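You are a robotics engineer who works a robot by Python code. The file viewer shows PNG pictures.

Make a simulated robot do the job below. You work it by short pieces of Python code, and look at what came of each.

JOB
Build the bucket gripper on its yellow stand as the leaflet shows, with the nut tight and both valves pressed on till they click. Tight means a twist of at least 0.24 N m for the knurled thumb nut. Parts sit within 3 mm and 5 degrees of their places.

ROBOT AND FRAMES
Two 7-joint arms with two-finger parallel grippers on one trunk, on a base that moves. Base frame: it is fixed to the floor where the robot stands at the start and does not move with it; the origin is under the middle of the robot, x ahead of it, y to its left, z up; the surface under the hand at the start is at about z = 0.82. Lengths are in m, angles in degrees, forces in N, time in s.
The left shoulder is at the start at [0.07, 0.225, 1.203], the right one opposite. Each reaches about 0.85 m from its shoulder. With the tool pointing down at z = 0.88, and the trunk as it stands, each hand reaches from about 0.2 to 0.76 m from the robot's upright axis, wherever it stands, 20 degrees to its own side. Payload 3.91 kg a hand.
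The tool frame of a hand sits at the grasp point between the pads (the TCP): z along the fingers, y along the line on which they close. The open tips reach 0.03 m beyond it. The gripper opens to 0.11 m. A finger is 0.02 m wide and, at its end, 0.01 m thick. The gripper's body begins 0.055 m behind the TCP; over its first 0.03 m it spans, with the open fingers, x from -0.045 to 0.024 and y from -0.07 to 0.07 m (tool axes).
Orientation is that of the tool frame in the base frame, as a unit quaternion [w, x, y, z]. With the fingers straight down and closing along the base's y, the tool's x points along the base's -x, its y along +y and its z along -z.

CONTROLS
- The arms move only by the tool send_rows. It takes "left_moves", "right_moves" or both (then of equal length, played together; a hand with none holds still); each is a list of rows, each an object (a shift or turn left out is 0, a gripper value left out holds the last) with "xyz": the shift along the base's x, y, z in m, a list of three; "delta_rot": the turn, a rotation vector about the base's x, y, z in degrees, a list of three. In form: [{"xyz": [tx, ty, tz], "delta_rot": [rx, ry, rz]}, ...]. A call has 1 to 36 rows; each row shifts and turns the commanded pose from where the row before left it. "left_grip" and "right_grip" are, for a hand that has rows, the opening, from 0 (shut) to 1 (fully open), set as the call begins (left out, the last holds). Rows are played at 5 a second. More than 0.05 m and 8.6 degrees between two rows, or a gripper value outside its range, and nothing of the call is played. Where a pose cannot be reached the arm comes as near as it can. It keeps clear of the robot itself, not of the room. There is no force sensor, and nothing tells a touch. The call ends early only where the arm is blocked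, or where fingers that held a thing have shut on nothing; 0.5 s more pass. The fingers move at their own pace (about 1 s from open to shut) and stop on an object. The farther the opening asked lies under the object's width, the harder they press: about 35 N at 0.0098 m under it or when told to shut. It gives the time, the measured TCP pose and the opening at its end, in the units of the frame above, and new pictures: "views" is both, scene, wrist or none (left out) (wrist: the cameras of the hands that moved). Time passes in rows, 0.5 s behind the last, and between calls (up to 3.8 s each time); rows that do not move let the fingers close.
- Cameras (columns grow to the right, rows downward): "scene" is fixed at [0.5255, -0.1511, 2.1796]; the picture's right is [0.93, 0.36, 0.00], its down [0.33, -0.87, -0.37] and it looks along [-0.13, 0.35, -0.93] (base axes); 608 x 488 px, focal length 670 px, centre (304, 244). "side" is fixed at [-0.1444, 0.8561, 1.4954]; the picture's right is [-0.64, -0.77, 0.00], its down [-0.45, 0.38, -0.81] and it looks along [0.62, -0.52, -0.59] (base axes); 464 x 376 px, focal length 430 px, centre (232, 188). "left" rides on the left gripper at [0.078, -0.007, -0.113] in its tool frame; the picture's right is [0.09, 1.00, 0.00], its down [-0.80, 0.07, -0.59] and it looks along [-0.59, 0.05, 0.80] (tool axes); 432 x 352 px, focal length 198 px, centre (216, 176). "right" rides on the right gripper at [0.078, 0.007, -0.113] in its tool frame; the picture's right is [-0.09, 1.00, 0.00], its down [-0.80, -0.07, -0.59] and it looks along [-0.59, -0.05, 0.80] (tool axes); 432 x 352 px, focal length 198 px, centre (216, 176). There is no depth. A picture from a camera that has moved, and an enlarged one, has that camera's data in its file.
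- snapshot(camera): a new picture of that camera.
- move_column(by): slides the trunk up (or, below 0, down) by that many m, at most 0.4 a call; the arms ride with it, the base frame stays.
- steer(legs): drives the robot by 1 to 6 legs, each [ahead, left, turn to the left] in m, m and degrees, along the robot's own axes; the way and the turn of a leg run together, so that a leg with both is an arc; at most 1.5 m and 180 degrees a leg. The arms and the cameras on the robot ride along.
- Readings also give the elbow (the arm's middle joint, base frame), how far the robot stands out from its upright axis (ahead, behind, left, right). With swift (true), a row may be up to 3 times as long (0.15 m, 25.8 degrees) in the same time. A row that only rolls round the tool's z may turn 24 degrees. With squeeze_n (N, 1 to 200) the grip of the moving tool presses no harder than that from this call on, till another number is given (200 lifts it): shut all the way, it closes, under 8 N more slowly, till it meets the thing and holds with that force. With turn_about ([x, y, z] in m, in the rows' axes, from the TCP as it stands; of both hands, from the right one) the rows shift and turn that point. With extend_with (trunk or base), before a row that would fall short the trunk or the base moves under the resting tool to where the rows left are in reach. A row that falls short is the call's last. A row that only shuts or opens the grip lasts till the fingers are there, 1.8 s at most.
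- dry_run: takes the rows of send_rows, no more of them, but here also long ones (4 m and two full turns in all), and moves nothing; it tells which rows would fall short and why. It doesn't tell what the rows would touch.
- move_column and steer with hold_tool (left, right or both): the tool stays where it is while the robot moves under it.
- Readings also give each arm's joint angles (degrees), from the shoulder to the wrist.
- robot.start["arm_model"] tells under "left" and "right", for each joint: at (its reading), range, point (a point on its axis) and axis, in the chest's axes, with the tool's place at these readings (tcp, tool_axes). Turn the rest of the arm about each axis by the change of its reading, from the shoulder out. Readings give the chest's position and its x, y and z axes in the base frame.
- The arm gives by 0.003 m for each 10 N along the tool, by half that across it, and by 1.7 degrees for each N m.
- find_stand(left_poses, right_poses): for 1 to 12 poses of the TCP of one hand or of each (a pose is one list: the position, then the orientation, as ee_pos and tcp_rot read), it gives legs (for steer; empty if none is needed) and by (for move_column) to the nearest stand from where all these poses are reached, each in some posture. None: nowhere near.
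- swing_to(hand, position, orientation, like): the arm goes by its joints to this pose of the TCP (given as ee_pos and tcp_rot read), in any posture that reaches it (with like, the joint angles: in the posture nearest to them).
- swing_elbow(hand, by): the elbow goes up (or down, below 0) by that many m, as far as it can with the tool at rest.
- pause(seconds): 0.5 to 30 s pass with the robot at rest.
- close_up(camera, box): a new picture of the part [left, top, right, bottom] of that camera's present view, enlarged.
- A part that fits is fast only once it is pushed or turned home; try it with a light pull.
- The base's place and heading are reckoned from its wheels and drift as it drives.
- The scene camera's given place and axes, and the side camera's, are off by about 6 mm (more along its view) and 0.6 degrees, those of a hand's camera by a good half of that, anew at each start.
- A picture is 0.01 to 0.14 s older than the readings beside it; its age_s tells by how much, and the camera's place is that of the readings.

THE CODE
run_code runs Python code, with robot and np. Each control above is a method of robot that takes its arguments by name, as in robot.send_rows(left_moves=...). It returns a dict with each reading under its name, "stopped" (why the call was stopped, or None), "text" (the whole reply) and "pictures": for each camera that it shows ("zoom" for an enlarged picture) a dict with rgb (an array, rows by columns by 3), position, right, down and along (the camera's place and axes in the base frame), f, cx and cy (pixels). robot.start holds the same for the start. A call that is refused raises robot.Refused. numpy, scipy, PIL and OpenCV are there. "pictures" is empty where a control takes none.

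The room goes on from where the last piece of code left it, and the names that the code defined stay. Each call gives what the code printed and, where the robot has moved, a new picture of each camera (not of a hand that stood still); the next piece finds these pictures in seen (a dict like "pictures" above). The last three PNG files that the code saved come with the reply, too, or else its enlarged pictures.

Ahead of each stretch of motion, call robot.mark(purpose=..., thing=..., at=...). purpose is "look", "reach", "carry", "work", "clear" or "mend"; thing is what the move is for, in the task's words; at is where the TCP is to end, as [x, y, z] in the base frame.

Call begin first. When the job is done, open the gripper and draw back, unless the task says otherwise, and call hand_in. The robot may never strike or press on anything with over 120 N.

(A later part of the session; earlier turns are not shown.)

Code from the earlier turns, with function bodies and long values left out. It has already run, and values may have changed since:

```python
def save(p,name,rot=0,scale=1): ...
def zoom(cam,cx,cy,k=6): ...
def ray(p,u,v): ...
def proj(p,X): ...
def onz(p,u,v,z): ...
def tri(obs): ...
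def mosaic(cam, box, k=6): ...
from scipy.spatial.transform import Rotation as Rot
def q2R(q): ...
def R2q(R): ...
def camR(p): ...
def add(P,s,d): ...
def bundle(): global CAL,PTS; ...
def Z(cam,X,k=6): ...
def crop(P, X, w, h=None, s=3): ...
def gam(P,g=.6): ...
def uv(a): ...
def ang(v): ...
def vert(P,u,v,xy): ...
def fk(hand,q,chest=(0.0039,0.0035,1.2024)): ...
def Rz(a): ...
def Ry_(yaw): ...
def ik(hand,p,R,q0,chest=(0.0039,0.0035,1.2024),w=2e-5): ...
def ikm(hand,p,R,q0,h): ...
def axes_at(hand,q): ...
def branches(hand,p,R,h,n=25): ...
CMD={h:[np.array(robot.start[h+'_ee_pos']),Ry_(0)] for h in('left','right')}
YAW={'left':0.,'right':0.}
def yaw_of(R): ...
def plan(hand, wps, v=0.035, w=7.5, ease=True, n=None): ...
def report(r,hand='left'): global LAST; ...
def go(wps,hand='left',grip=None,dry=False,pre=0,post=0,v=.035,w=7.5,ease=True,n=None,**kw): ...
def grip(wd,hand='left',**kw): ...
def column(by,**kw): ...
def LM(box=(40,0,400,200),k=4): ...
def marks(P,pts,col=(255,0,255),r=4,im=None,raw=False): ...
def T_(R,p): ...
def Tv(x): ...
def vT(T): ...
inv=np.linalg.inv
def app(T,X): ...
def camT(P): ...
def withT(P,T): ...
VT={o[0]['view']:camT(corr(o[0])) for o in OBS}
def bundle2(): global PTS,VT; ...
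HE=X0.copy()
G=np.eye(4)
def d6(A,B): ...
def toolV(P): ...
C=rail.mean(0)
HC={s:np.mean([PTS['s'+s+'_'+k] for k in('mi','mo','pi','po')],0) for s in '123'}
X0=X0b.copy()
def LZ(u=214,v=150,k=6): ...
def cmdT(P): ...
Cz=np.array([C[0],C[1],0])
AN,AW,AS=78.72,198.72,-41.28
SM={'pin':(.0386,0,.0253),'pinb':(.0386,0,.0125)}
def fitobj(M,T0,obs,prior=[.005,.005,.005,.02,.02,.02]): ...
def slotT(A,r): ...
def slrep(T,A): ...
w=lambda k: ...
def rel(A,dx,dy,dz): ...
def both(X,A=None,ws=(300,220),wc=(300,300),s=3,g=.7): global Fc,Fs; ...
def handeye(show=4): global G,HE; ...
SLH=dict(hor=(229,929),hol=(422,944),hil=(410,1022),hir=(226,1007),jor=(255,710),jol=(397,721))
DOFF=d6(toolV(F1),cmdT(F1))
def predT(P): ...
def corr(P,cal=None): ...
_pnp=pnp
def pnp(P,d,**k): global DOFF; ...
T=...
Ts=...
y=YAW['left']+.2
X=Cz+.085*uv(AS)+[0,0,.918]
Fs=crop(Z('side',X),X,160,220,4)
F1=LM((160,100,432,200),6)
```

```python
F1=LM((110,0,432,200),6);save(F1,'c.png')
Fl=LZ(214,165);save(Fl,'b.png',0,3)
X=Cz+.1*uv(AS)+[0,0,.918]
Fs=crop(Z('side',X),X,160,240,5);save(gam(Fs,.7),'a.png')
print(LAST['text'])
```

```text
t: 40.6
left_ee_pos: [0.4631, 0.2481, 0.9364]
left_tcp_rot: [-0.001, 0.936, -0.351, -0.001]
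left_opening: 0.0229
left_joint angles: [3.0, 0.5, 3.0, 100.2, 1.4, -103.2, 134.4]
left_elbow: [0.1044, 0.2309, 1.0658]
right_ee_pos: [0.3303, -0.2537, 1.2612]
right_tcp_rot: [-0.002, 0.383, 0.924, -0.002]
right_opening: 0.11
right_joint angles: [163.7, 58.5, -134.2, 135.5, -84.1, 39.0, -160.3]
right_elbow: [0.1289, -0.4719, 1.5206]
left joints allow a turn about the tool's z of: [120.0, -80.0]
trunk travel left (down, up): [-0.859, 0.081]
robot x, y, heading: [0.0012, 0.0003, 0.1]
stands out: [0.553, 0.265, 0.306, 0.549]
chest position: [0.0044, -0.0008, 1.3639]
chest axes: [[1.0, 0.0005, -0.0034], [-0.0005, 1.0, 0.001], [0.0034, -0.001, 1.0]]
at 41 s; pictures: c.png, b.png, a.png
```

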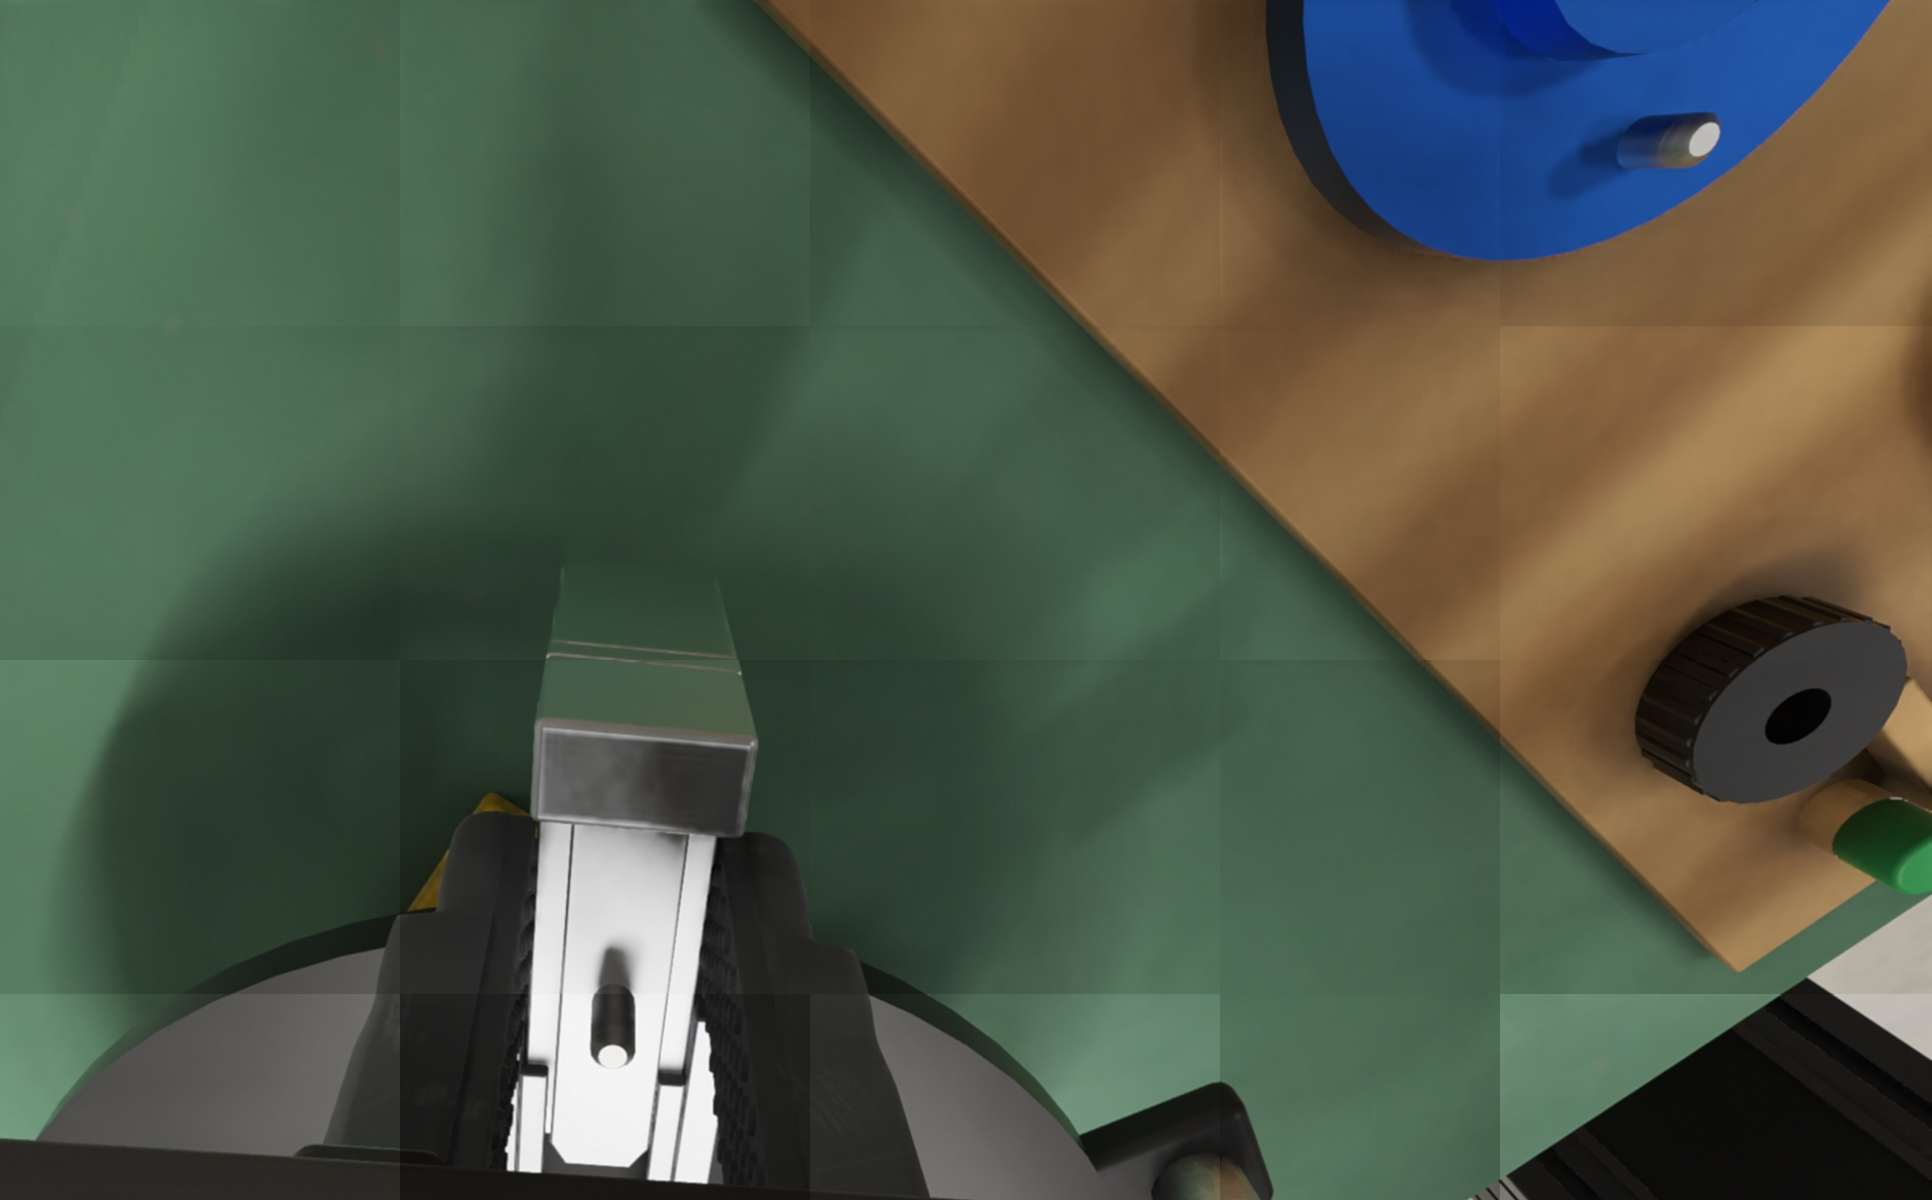

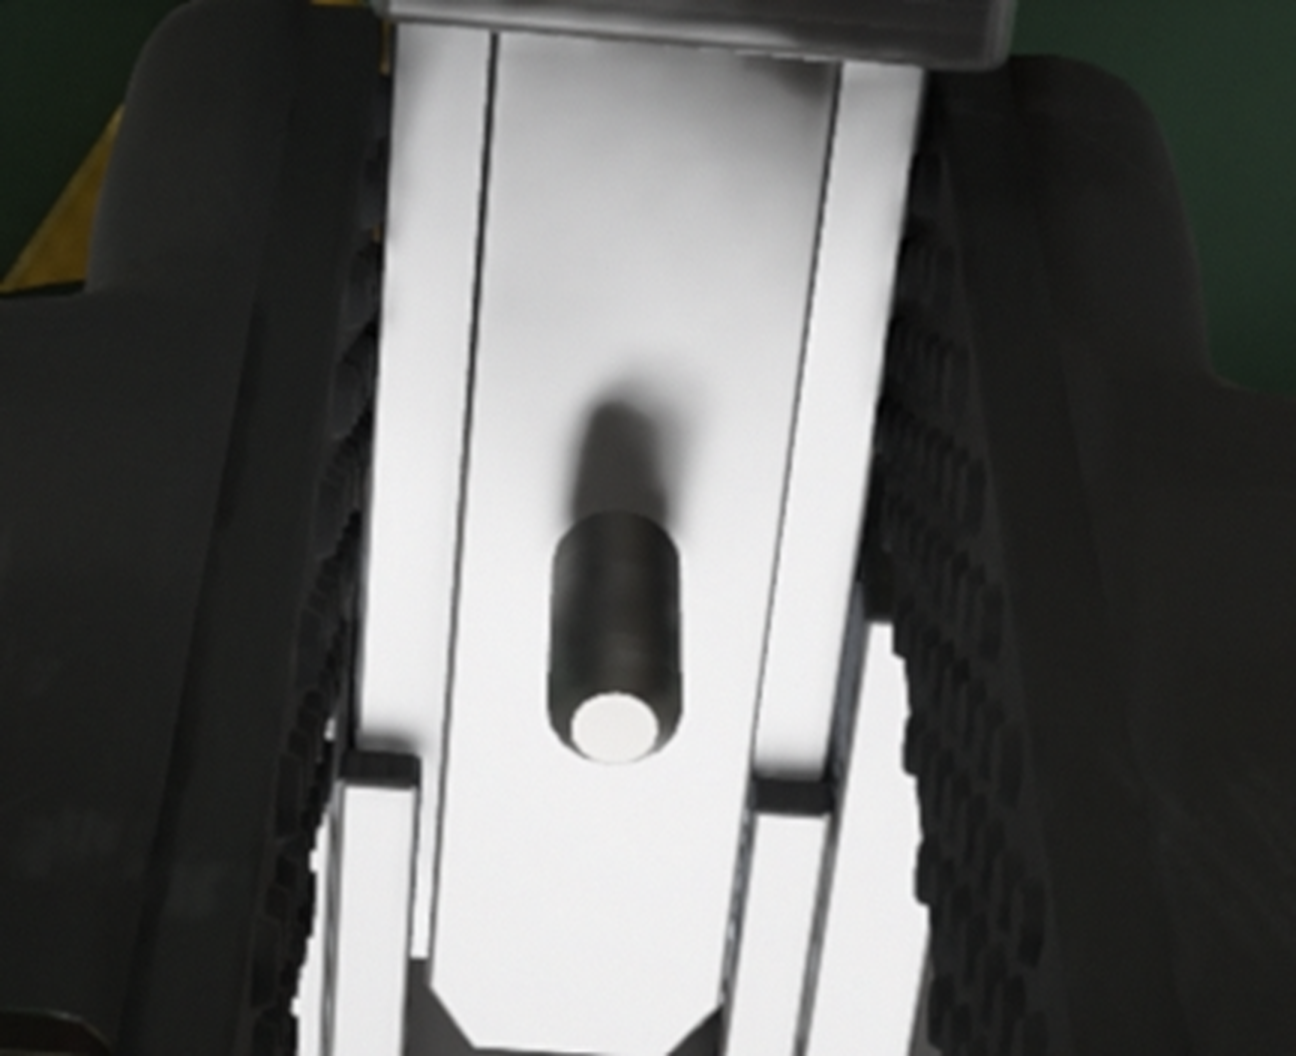

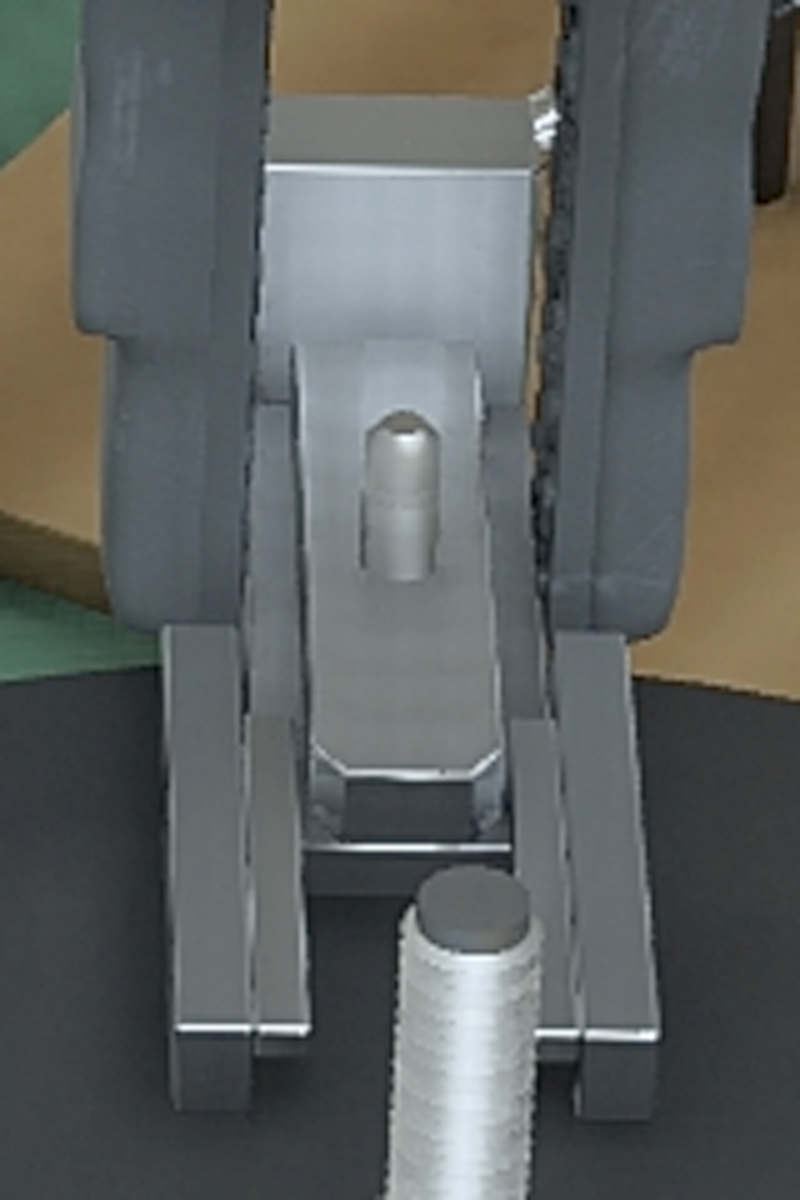

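```python
u=lambda a,b:((a/3-Fl['cx'])*F1['f']/Fl['f']+F1['cx'],(b/3-Fl['cy'])*F1['f']/Fl['f']+F1['cy'])
T=pnp(F1,dict(h1=(1704.5,138.5),nut=(1798,716.5),b1=(1738,972),Sb_lo=u(417,791),Sa_lo=u(758,811)))
Ts=fitobj(SM,slotT(AS,.145),[(Fs,1,dict(pin=(403,422),scr=(313,746),snr=(346,773),snl=(471,777),scl=(502,749),hir=(264,165),hil=(535,171))),
 (F1,1,dict(hor=(537,720),hol=(758,738),hil=(744,837),hir=(531,820),jor=(564,560),jol=(716,573),pin=u(615,728),scr=u(431,986),snr=u(474,1046),scl=u(722,1004)))])
slrep(Ts,AS);print((inv(T)@Ts).round(4));print('tool in slot',(inv(slotT(AS,0))@T)[:3,3])
```

```text
pnp res [-0.3  0.3  1.5 -0.  -0.7 -0.4  0.6 -0.1 -0.9  0.1]
tool [0.4638 0.2492 0.937 ] vis-cmd [ 0.43  2.56  0.98  0.08 -0.05 -0.19] vis-camread [ 0.53  1.91 -0.06 -0.07 -0.29 -0.07] vis-read [ 0.73  1.05  0.58 -0.07 -0.12 -0.16]
res [ 0.5  0.4 -0.3 -1.2 -0.5 -0.1  1.3 -0.8  0.5 -1.1 -6.8  3.1  1.1  2.7  0.2 -0.2 -0.4  1.  -1.7  0.4  1.3  0.1  0.6 -2.7 -0.5 -1.4  0.6 -0.8 -0.7  0.1 -0.6
  1.1  0.3  0.6]
head [-146.5     0.19   -0.91] pin [-107.9     0.15   -0.43] nose [-77.9    0.12  -0.06] rot [-0.06 -0.71 -0.06]
[[-0.9999 -0.0012  0.0122  0.0263]
 [-0.0012  1.     -0.0005 -0.0002]
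 [-0.0122 -0.0005 -0.9999  0.0327]
 [ 0.      0.      0.      1.    ]]
tool in slot [-0.1202  0.0004  0.0318]
at 41 s; pictures: none, as the robot has not moved
```

```python
y=YAW['left']
robot.mark(purpose='mend',thing='second jaw slider',at=rel(AS,-26,-.2,.3).tolist())
grip(.036)
go([(rel(AS,-26,-.2,.3),y)],v=.012)
F1=LM((110,0,432,200),6);save(marks(F1,PTS.values()),'c.png',0,.6)
Fs=crop(Z('side',X),X,160,240,4);save(gam(Fs,.7),'a.png')
```

```text
t 41.4 stop None pos [0.4628 0.2486 0.9367] err mm [-0.6  2.   0.7] rot err [ 0.15  0.07 -0.14] open 0.0359 q [3.1, 0.5, 2.8, 100.1, 1.4, -103.2, 134.6] chest [0.0041, -0.0003, 1.3635] base [0.0013, 0.0002, 0.1]
t 42.5 stop None pos [0.4822 0.2312 0.9367] err mm [-0.9  1.6  0.4] rot err [ 0.15  0.07 -0.14] open 0.0359 q [6.5, 0.6, 0.0, 96.3, 2.3, -102.8, 136.5] chest [0.0042, -0.0001, 1.3635] base [0.0013, 0.0002, 0.1]
at 43 s; pictures: scene, left, side, c.png, a.png
```

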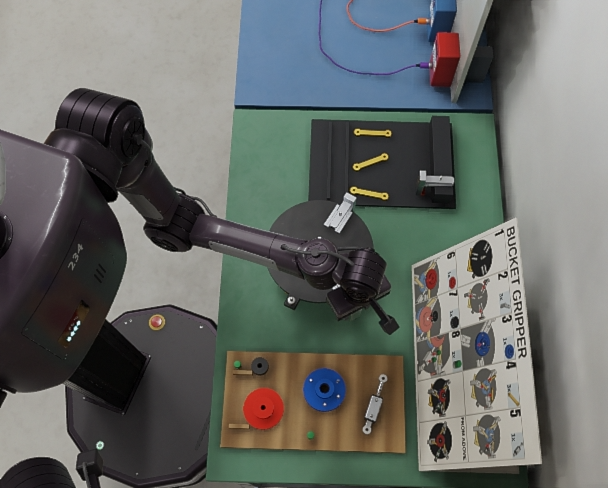

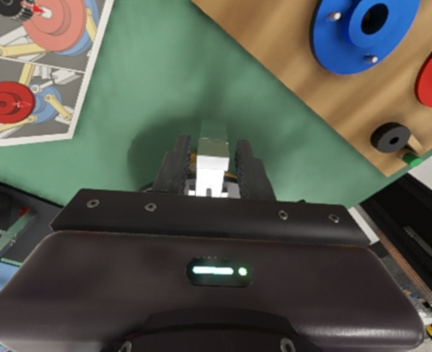

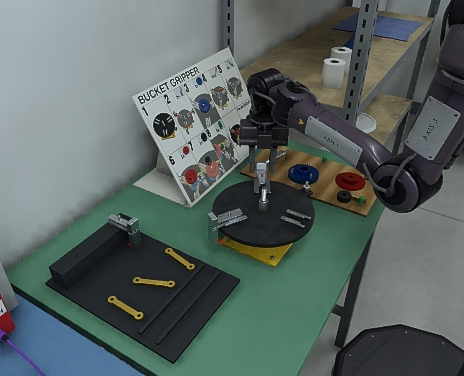

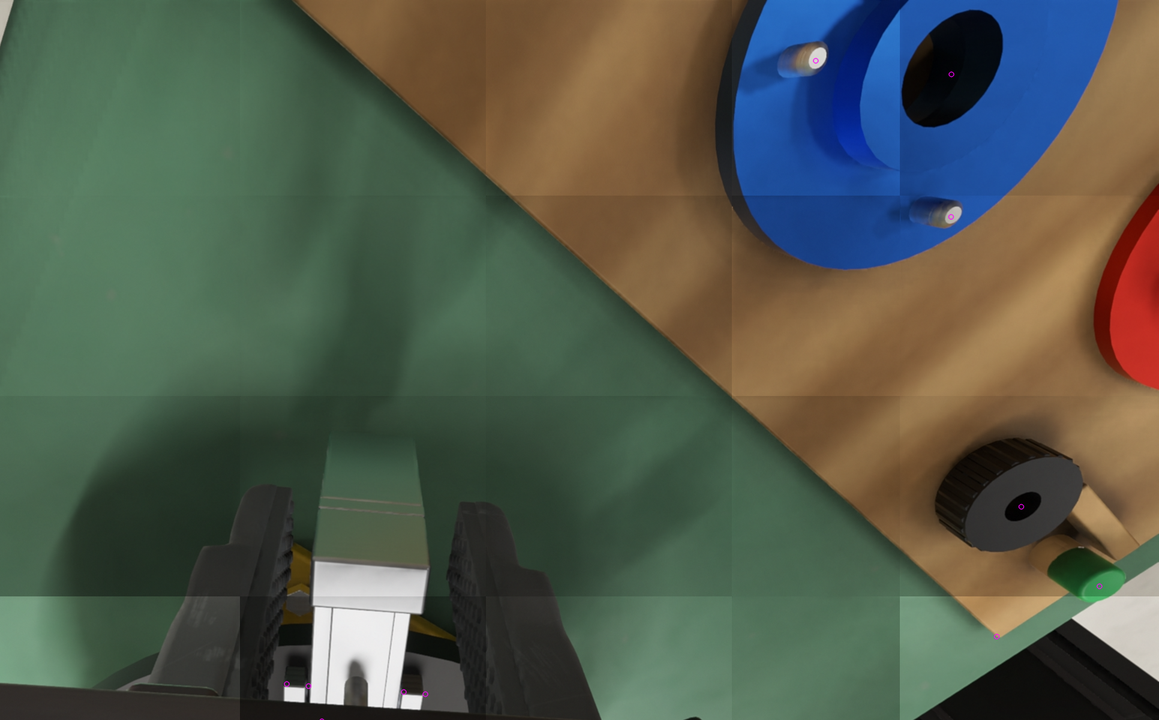

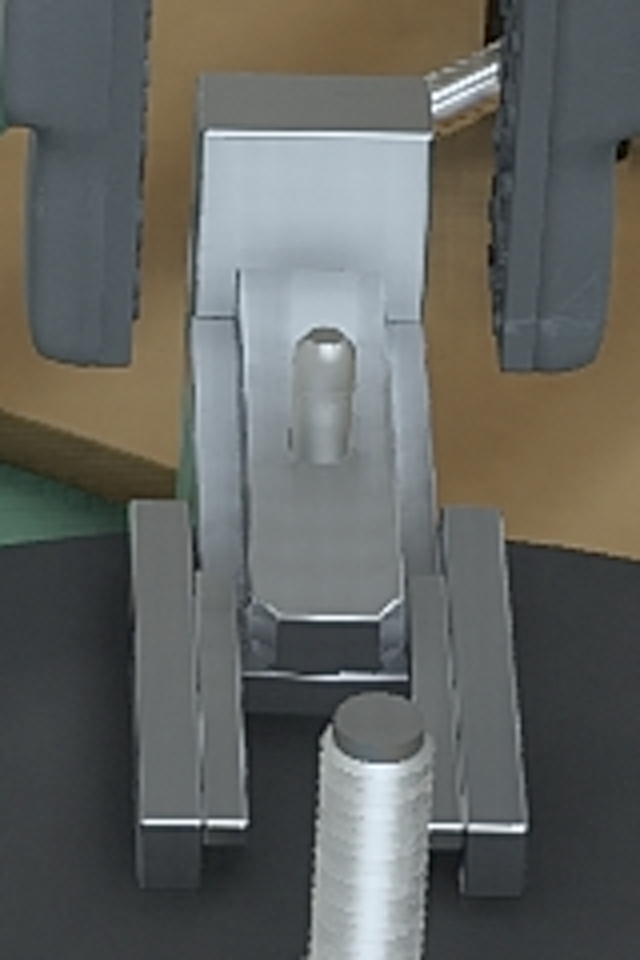

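```python
robot.mark(purpose='work',thing='second jaw slider',at=rel(AS,22.6,0,.5).tolist())
grip(0)
go([(rel(AS,22.6,0,.5),y)],v=.005)
F1=LM((110,0,432,200),6);save(marks(F1,PTS.values()),'c.png')
X=Cz+.085*uv(AS)+[0,0,.92]
Fs=crop(Z('side',X),X,160,220,4);save(gam(Fs,.7),'a.png')
```

```text
t 43.9 stop None pos [0.4818 0.2299 0.938 ] err mm [-1.3  0.3  1.7] rot err [ 0.19  0.17 -0.29] open 0.0233 q [6.5, 0.7, 0.0, 96.4, 2.2, -103.0, 136.5] chest [0.0044, 0.0001, 1.3635] base [0.0013, 0.0002, 0.1]
t 45.4 stop None pos [0.4661 0.2449 0.937 ] err mm [0.  0.4 0.2] rot err [ 0.11 -0.04 -0.03] open 0.0234 q [3.5, -0.4, 4.0, 99.9, -2.9, -103.1, 137.7] chest [0.0056, -0.0002, 1.3645] base [0.0013, 0.0002, 0.1]
at 45 s; pictures: scene, left, side, c.png, a.png
```

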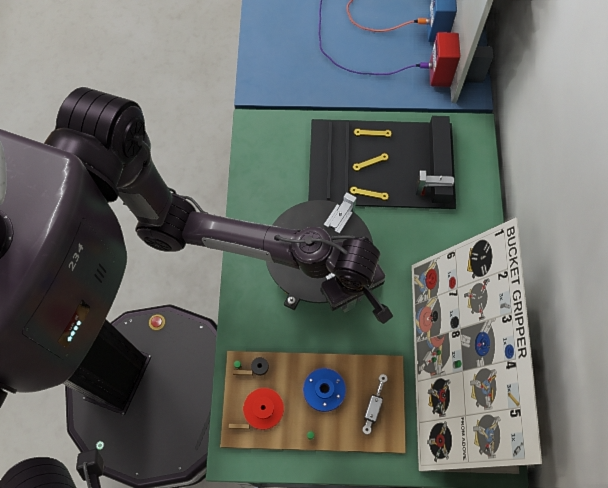

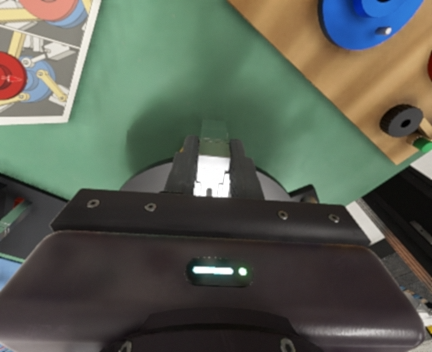

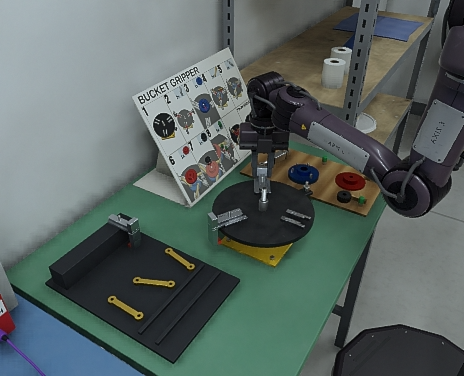

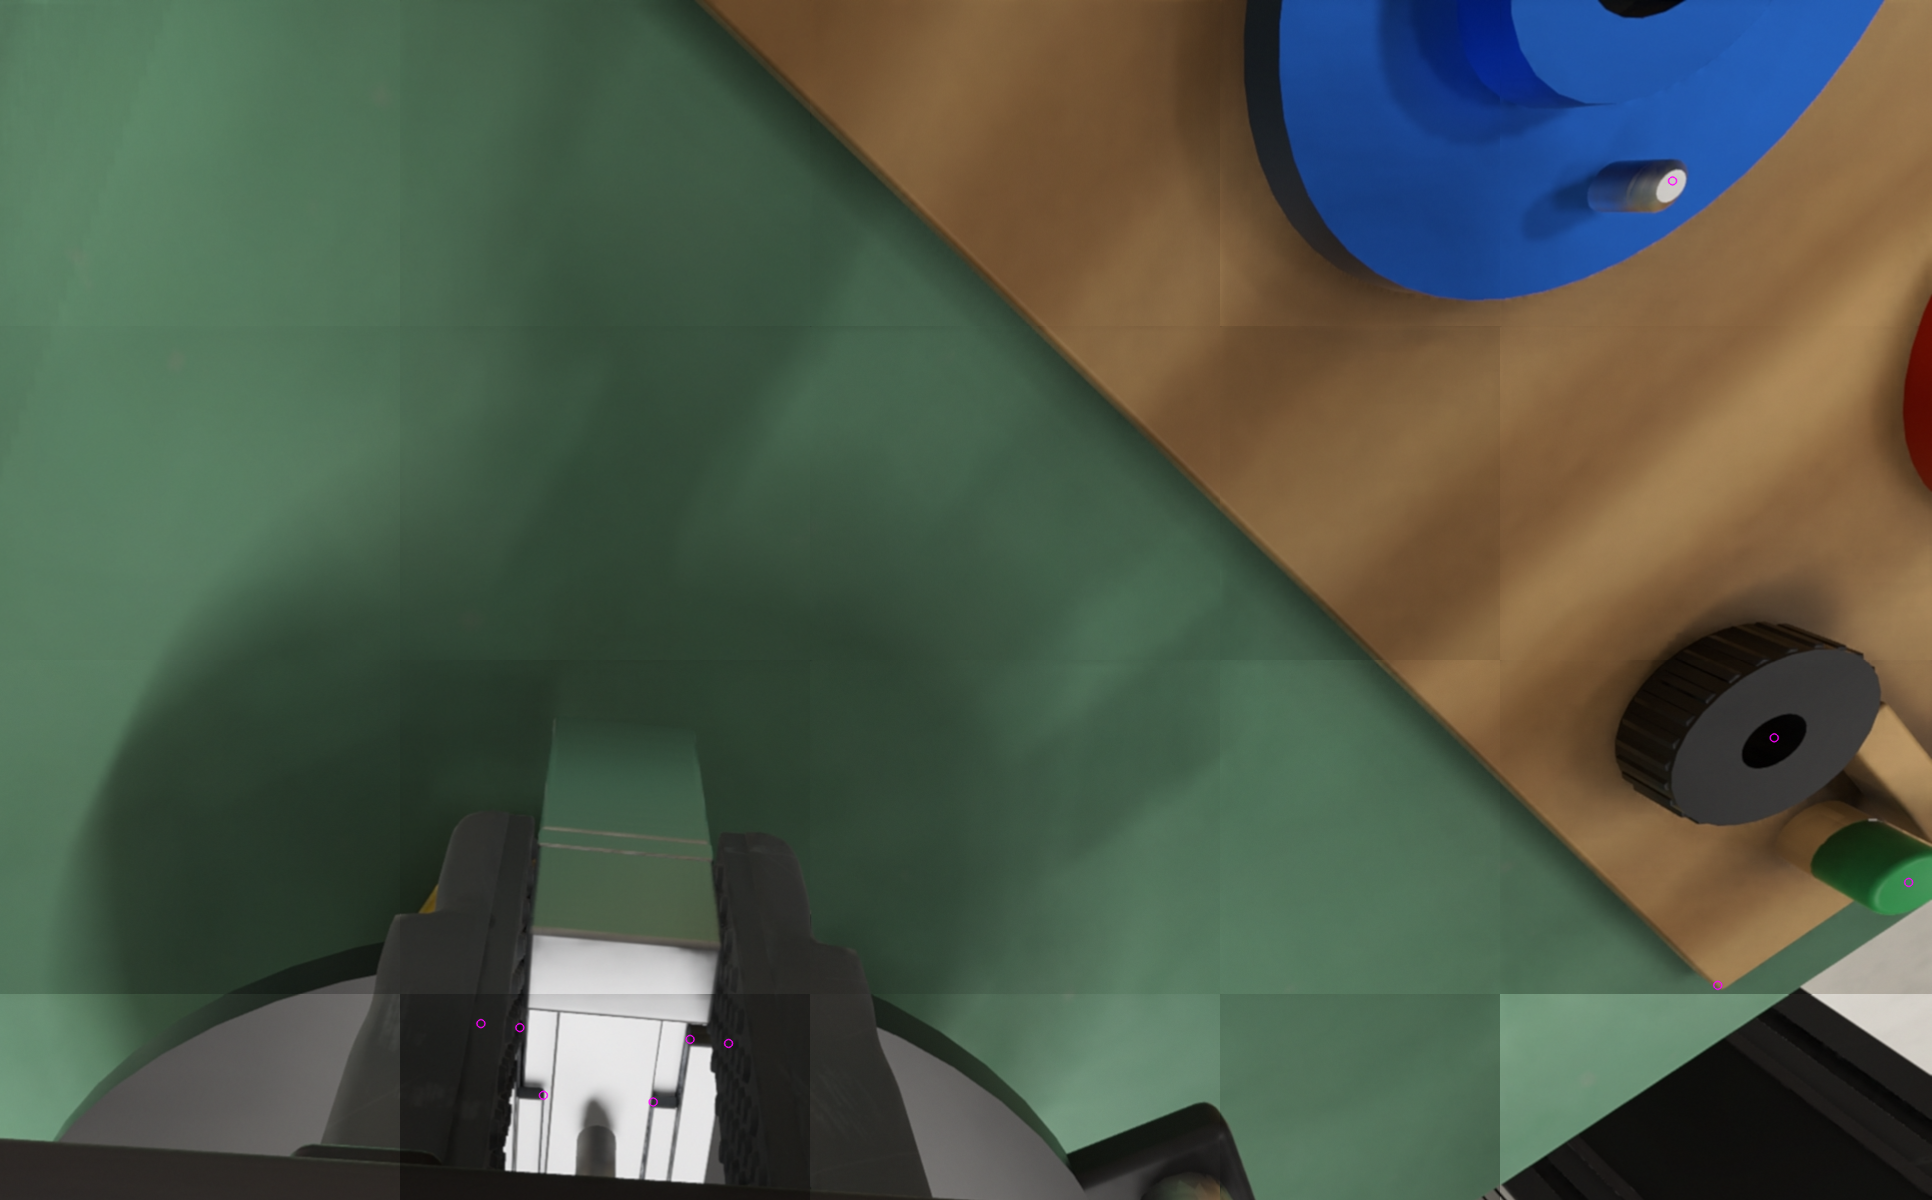

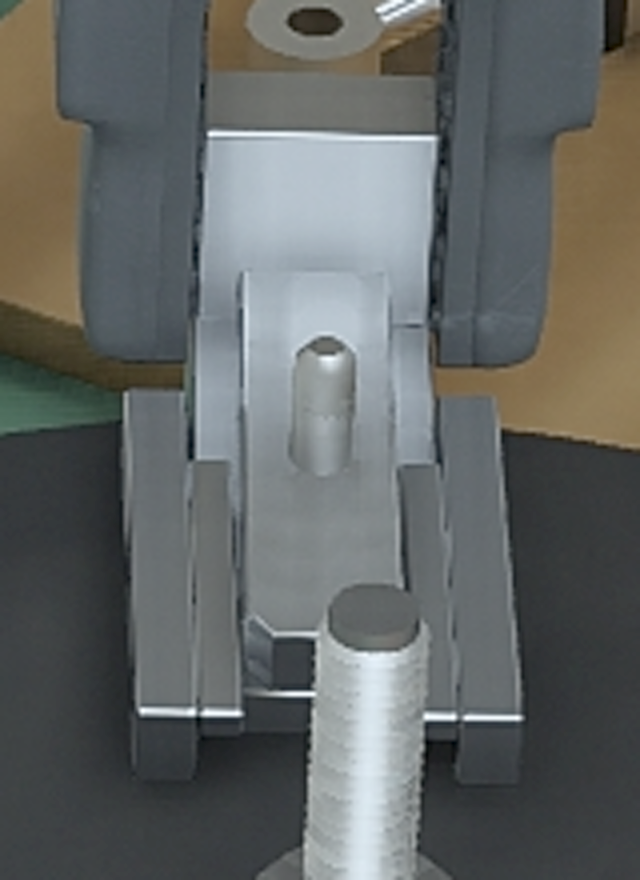

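```python
T=pnp(F1,dict(h1=(1671,186),nut=(1774,741),b1=(1721,991),Sb_lo=(543,1100),Sa_lo=(654,1107),Sa_oi=(690,1045)))
Ts=fitobj(SM,slotT(AS,.124),[(Fs,1,dict(pin=(325,345),scr=(247,612),snr=(275,634),hir=(207,132),hil=(438,137))),
 (F1,1,dict(hor=(529,930),hol=(721,945),hil=(710,1024),hir=(526,1008),jor=(555,717),jol=(695,728)))])
slrep(Ts,AS)
X=Cz+.0847*uv(AN)+[0,0,.9297]
both(X,ws=(160,160),wc=(160,160),s=4)
save(np.hstack([marks(gam(Fs,.7),[X]),marks(Fc,[X])]),'a.png');import os;os.remove('b.png')
```

```text
pnp res [ 0.1  0.2  1.3  0.9 -1.1 -1.6  0.4  0.4 -0.8  0.   0.  -0.6]
tool [0.4673 0.2454 0.9381] vis-cmd [ 1.2   0.94  1.26  0.01 -0.26 -0.25] vis-camread [ 0.64  0.39 -0.62 -0.12 -0.18 -0.1 ] vis-read [ 1.18  0.53  1.06 -0.09 -0.22 -0.21]
res [ 0.7  0.   0.7 -2.  -0.3 -0.3 -2.7  1.3  0.2  1.9 -0.8 -0.6  2.6  0.6  0.7  0.  -2.   1.   0.4 -1.8 -0.3  0.2]
head [-126.05    0.56   -0.33] pin [-87.46   0.14  -0.26] nose [-57.46  -0.18  -0.2 ] rot [-0.25 -0.11 -0.61]
at 45 s; pictures: a.png
```

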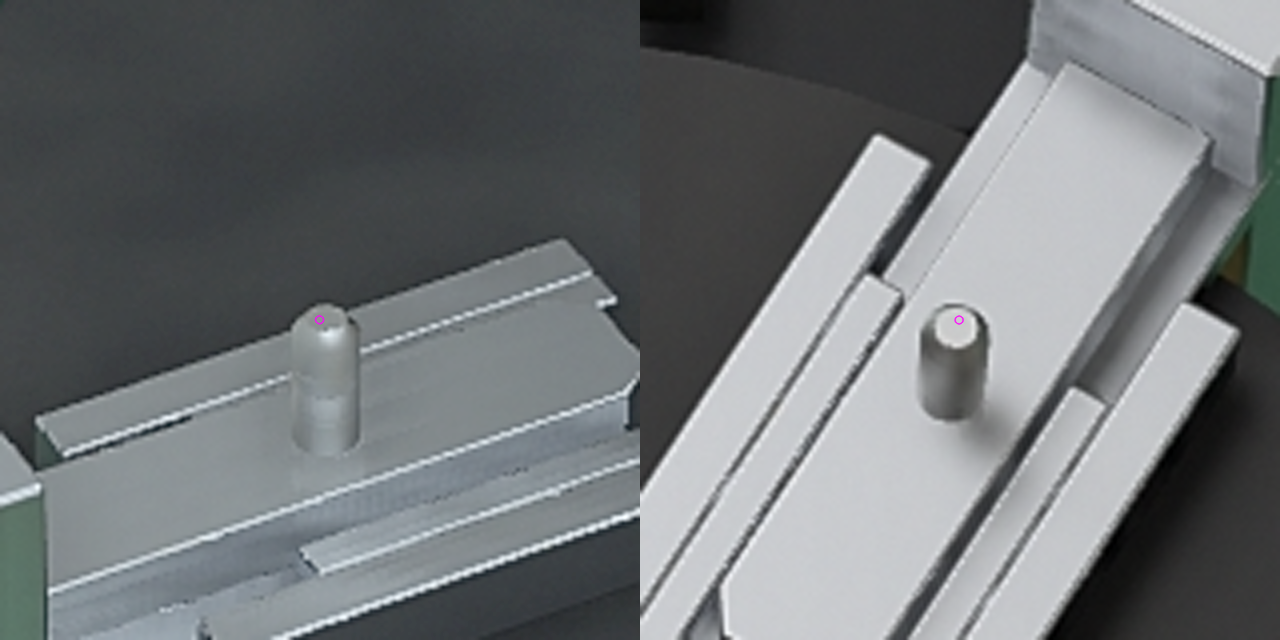

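```python
PTS['pN']=tri([(corr(Fs),326,314),(corr(Fc),957-640,327)])[0];print('pN',PTS['pN'],np.linalg.norm((PTS['pN']-C)[:2]))
go([(rel(AS,2.0,-.5,-.2),y+.3)])
X=Cz+.0845*uv(AS)+[0,0,.9295]
Fs=crop(Z('side',X),X,140,160,5);save(marks(gam(Fs,.7),[X]),'a.png')
Fl=LZ(214,170);save(Fl,'b.png',0,2)
```

```text
pN [0.3904 0.4111 0.9299] 0.08395316162553193
t 45.9 stop None pos [0.4642 0.2483 0.9378] err mm [-0.7  2.1  1.2] rot err [ 0.17 -0.19  0.18] open 0.0234 q [3.0, -0.4, 4.1, 100.4, -2.7, -103.0, 137.9] chest [0.0055, 0.0002, 1.3645] base [0.0013, 0.0002, 0.1]
at 46 s; pictures: scene, side, a.png, b.png
```

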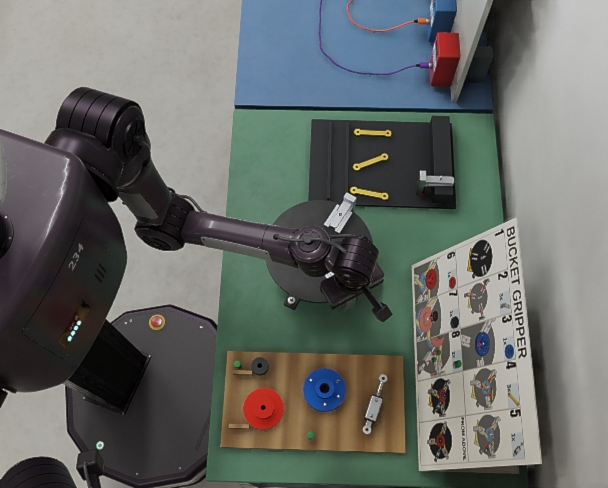

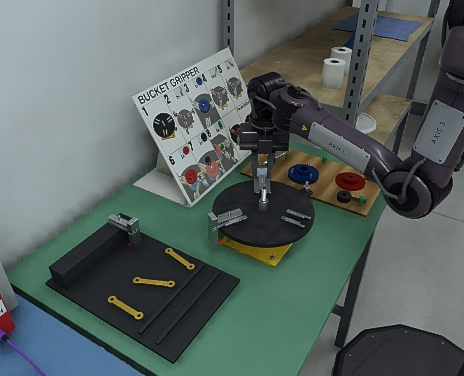

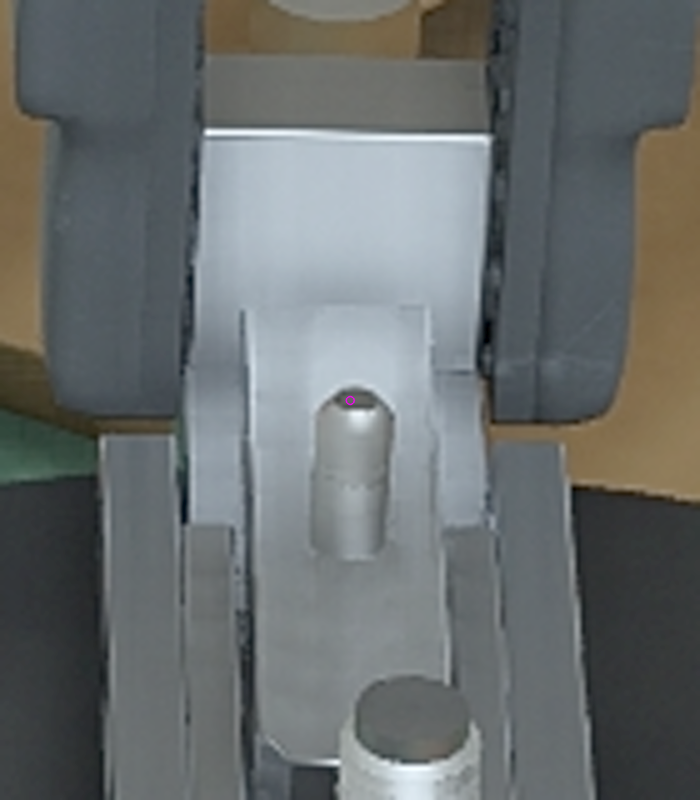

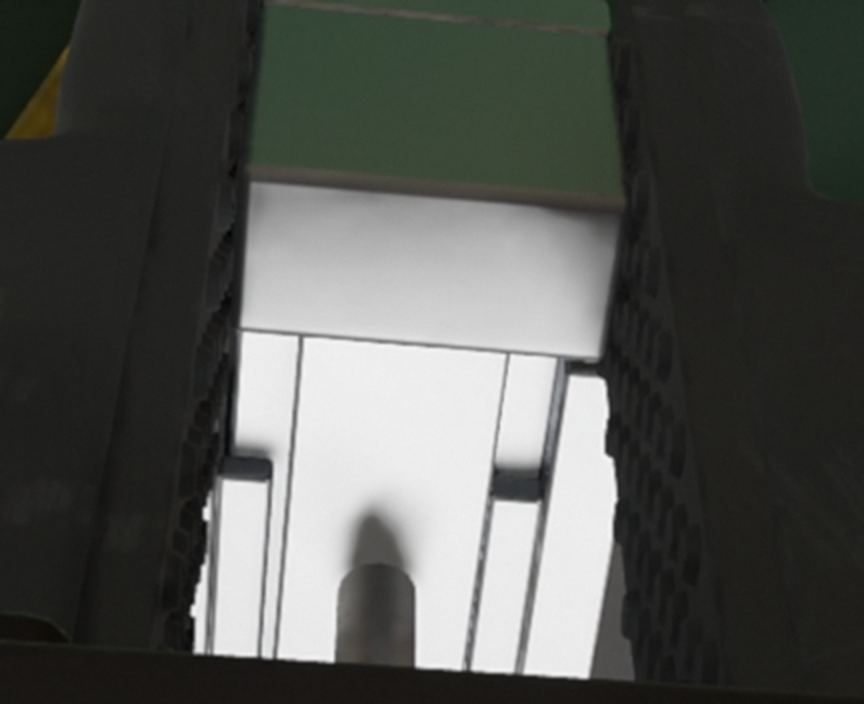

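```python
c0=CMD['left'][0].copy()
g=HC['1']+[-.0018,-.0013,0];g[2]=.904
robot.mark(purpose='clear',thing='second jaw slider',at=(c0+[0,0,.035]).tolist())
grip(.044)
robot.mark(purpose='reach',thing='third jaw slider',at=g.tolist())
go([(c0+.008*uv(AS)+[0,0,.036],137),(g-.012*uv(18)+[0,-.003,.042],20),(g,18.2)])
E4=LM((140,0,340,200),6);save(marks(E4,PTS.values()),'c.png')
X=Cz+.0847*uv(AS)+[0,0,.9297]
def pair(X,w=120,s=4,mk=None,name='a.png',g=.7):
    global Fs,Fc
    Fs=crop(Z('side',X),X,w,w,s);Fc=crop(Z('scene',X),X,w,w,s);mk=[X] if mk is None else mk
    save(np.hstack([marks(gam(Fs,g),mk),marks(gam(Fc,(1+g)/2),mk)]),name)
    Fc=dict(Fc);Fc['cx']+=w*s
pair(X)
```

```text
t 47.3 stop None pos [0.4637 0.2481 0.9375] err mm [-1.2  1.9  0.9] rot err [ 0.    0.   -0.08] open 0.0436 q [3.2, -0.4, 4.2, 100.1, -2.7, -103.1, 137.7] chest [0.0052, -0.0002, 1.3634] base [0.0013, 0.0002, 0.1]
t 51.9 stop None pos [0.5232 0.5682 0.9049] err mm [0.3 2.7 0.9] rot err [-0.11 -0.02  0.33] open 0.0436 q [36.0, 31.2, 25.8, 36.2, -41.6, -79.0, 20.6] chest [0.0038, 0.0012, 1.3639] base [0.0013, 0.0002, 0.1]
at 52 s; pictures: scene, left, side, c.png, a.png
```

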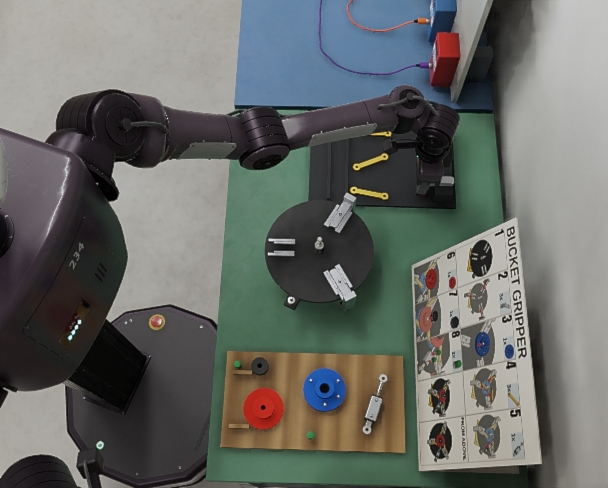

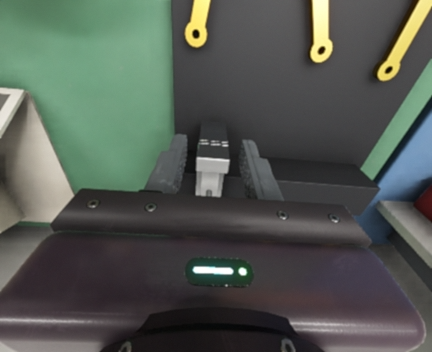

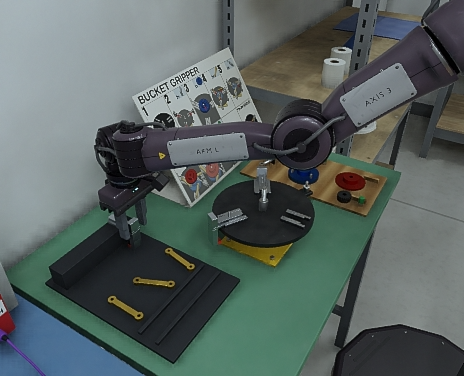

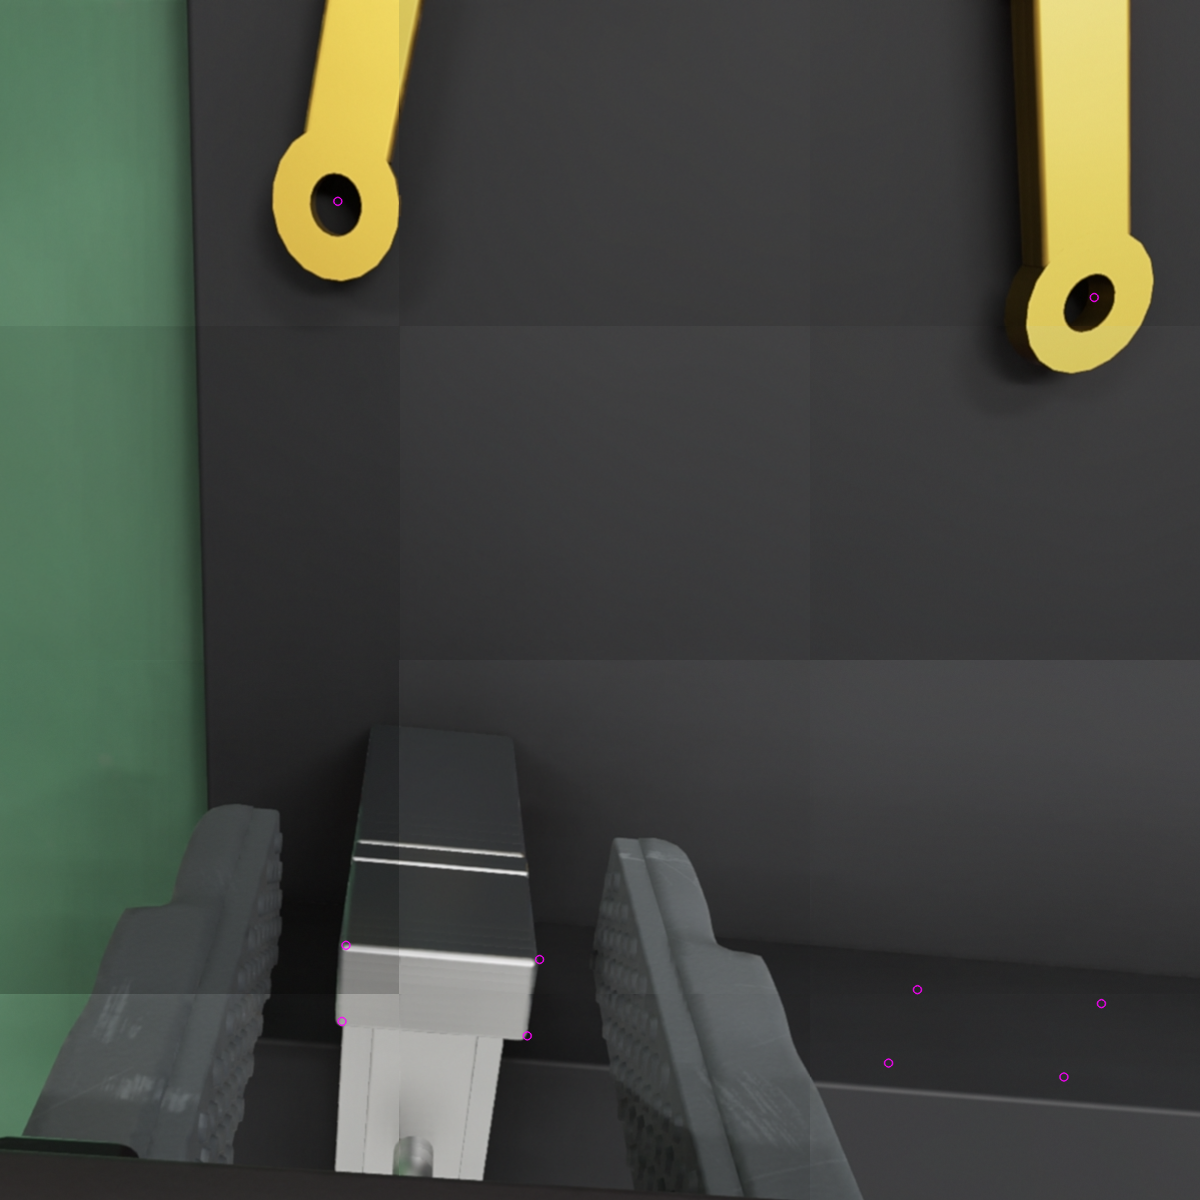

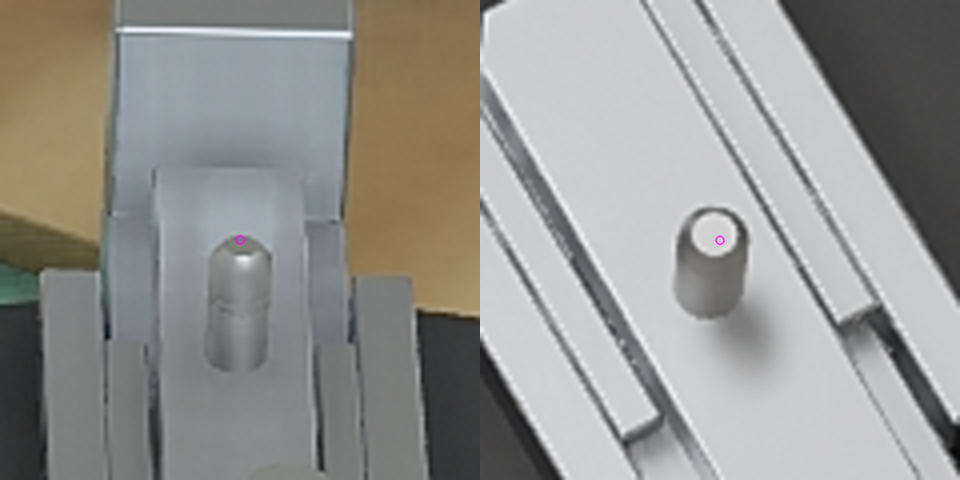

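```python
PTS['pS']=tri([(corr(Fs),241,245),(corr(Fc),715,233)])[0];print('pS',PTS['pS'],np.linalg.norm((PTS['pS']-C)[:2]))
T4=pnp(E4,dict(l1b=(336,204.5),l2b=(1089.5,303),s1_mo=(342,946),s1_po=(537,961),s1_pi=(526,1040),s1_mi=(336,1025)))
grip(0)
p=Cz+.178*uv(AW)+[-.001,-.0015,.9405]
robot.mark(purpose='carry',thing='third jaw slider',at=(Cz+.1233*uv(AW)+[0,0,.937]).tolist())
column(.03)
wp=[([.43,.555,.95],18.3),([.27,.47,.955],18.5),([.205,.33,.952],18.7),(p,18.75)]
go(wp)
both(Cz+.13*uv(AW)+[0,0,.915],ws=(340,260),wc=(340,260))
F1=LM((70,80,360,200),6);save(marks(F1,PTS.values()),'c.png')
```

```text
pS [0.4368 0.2734 0.9296] 0.08393186473404066
pnp res [-0.6  0.1  0.7 -0.3  0.5  1.6 -0.7  1.  -2.1 -1.4  2.4 -1.1]
tool [0.5236 0.5674 0.9056] vis-cmd [ 0.65  1.87  1.64 -0.13  0.01  0.2 ] vis-camread [ 1.84  0.97 -0.42  0.09  0.34 -0.05] vis-read [ 0.37 -0.81  0.74 -0.02  0.03 -0.13]
t 53.9 stop None pos [0.5228 0.5658 0.9043] err mm [-0.1  0.3  0.3] rot err [ 0.    0.   -0.01] open 0.0237 q [35.7, 30.9, 25.9, 36.7, -42.0, -79.3, 20.7] chest [0.0038, 0.001, 1.3639] base [0.0013, 0.0002, 0.1]
t 54.9 stop None pos [0.5221 0.5664 0.9345] err mm [-0.8  0.9  0.5] rot err [-0.13  0.1  -0.01] open 0.0237 q [35.8, 31.1, 25.9, 36.5, -42.7, -79.3, 21.3] chest [0.0038, 0.0013, 1.3934] base [0.0013, 0.0002, 0.1]
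t 60.7 stop None pos [0.2028 0.2697 0.9402] err mm [-1.4 -0.5 -0.3] rot err [ 0.13 -0.09  0.01] open 0.0237 q [-44.9, -2.5, -2.2, 132.3, 52.7, -85.7, -34.0] chest [0.0017, -0.0009, 1.3942] base [0.0013, 0.0002, 0.1]
at 61 s; pictures: scene, right, left, side, a.png, b.png, c.png
```

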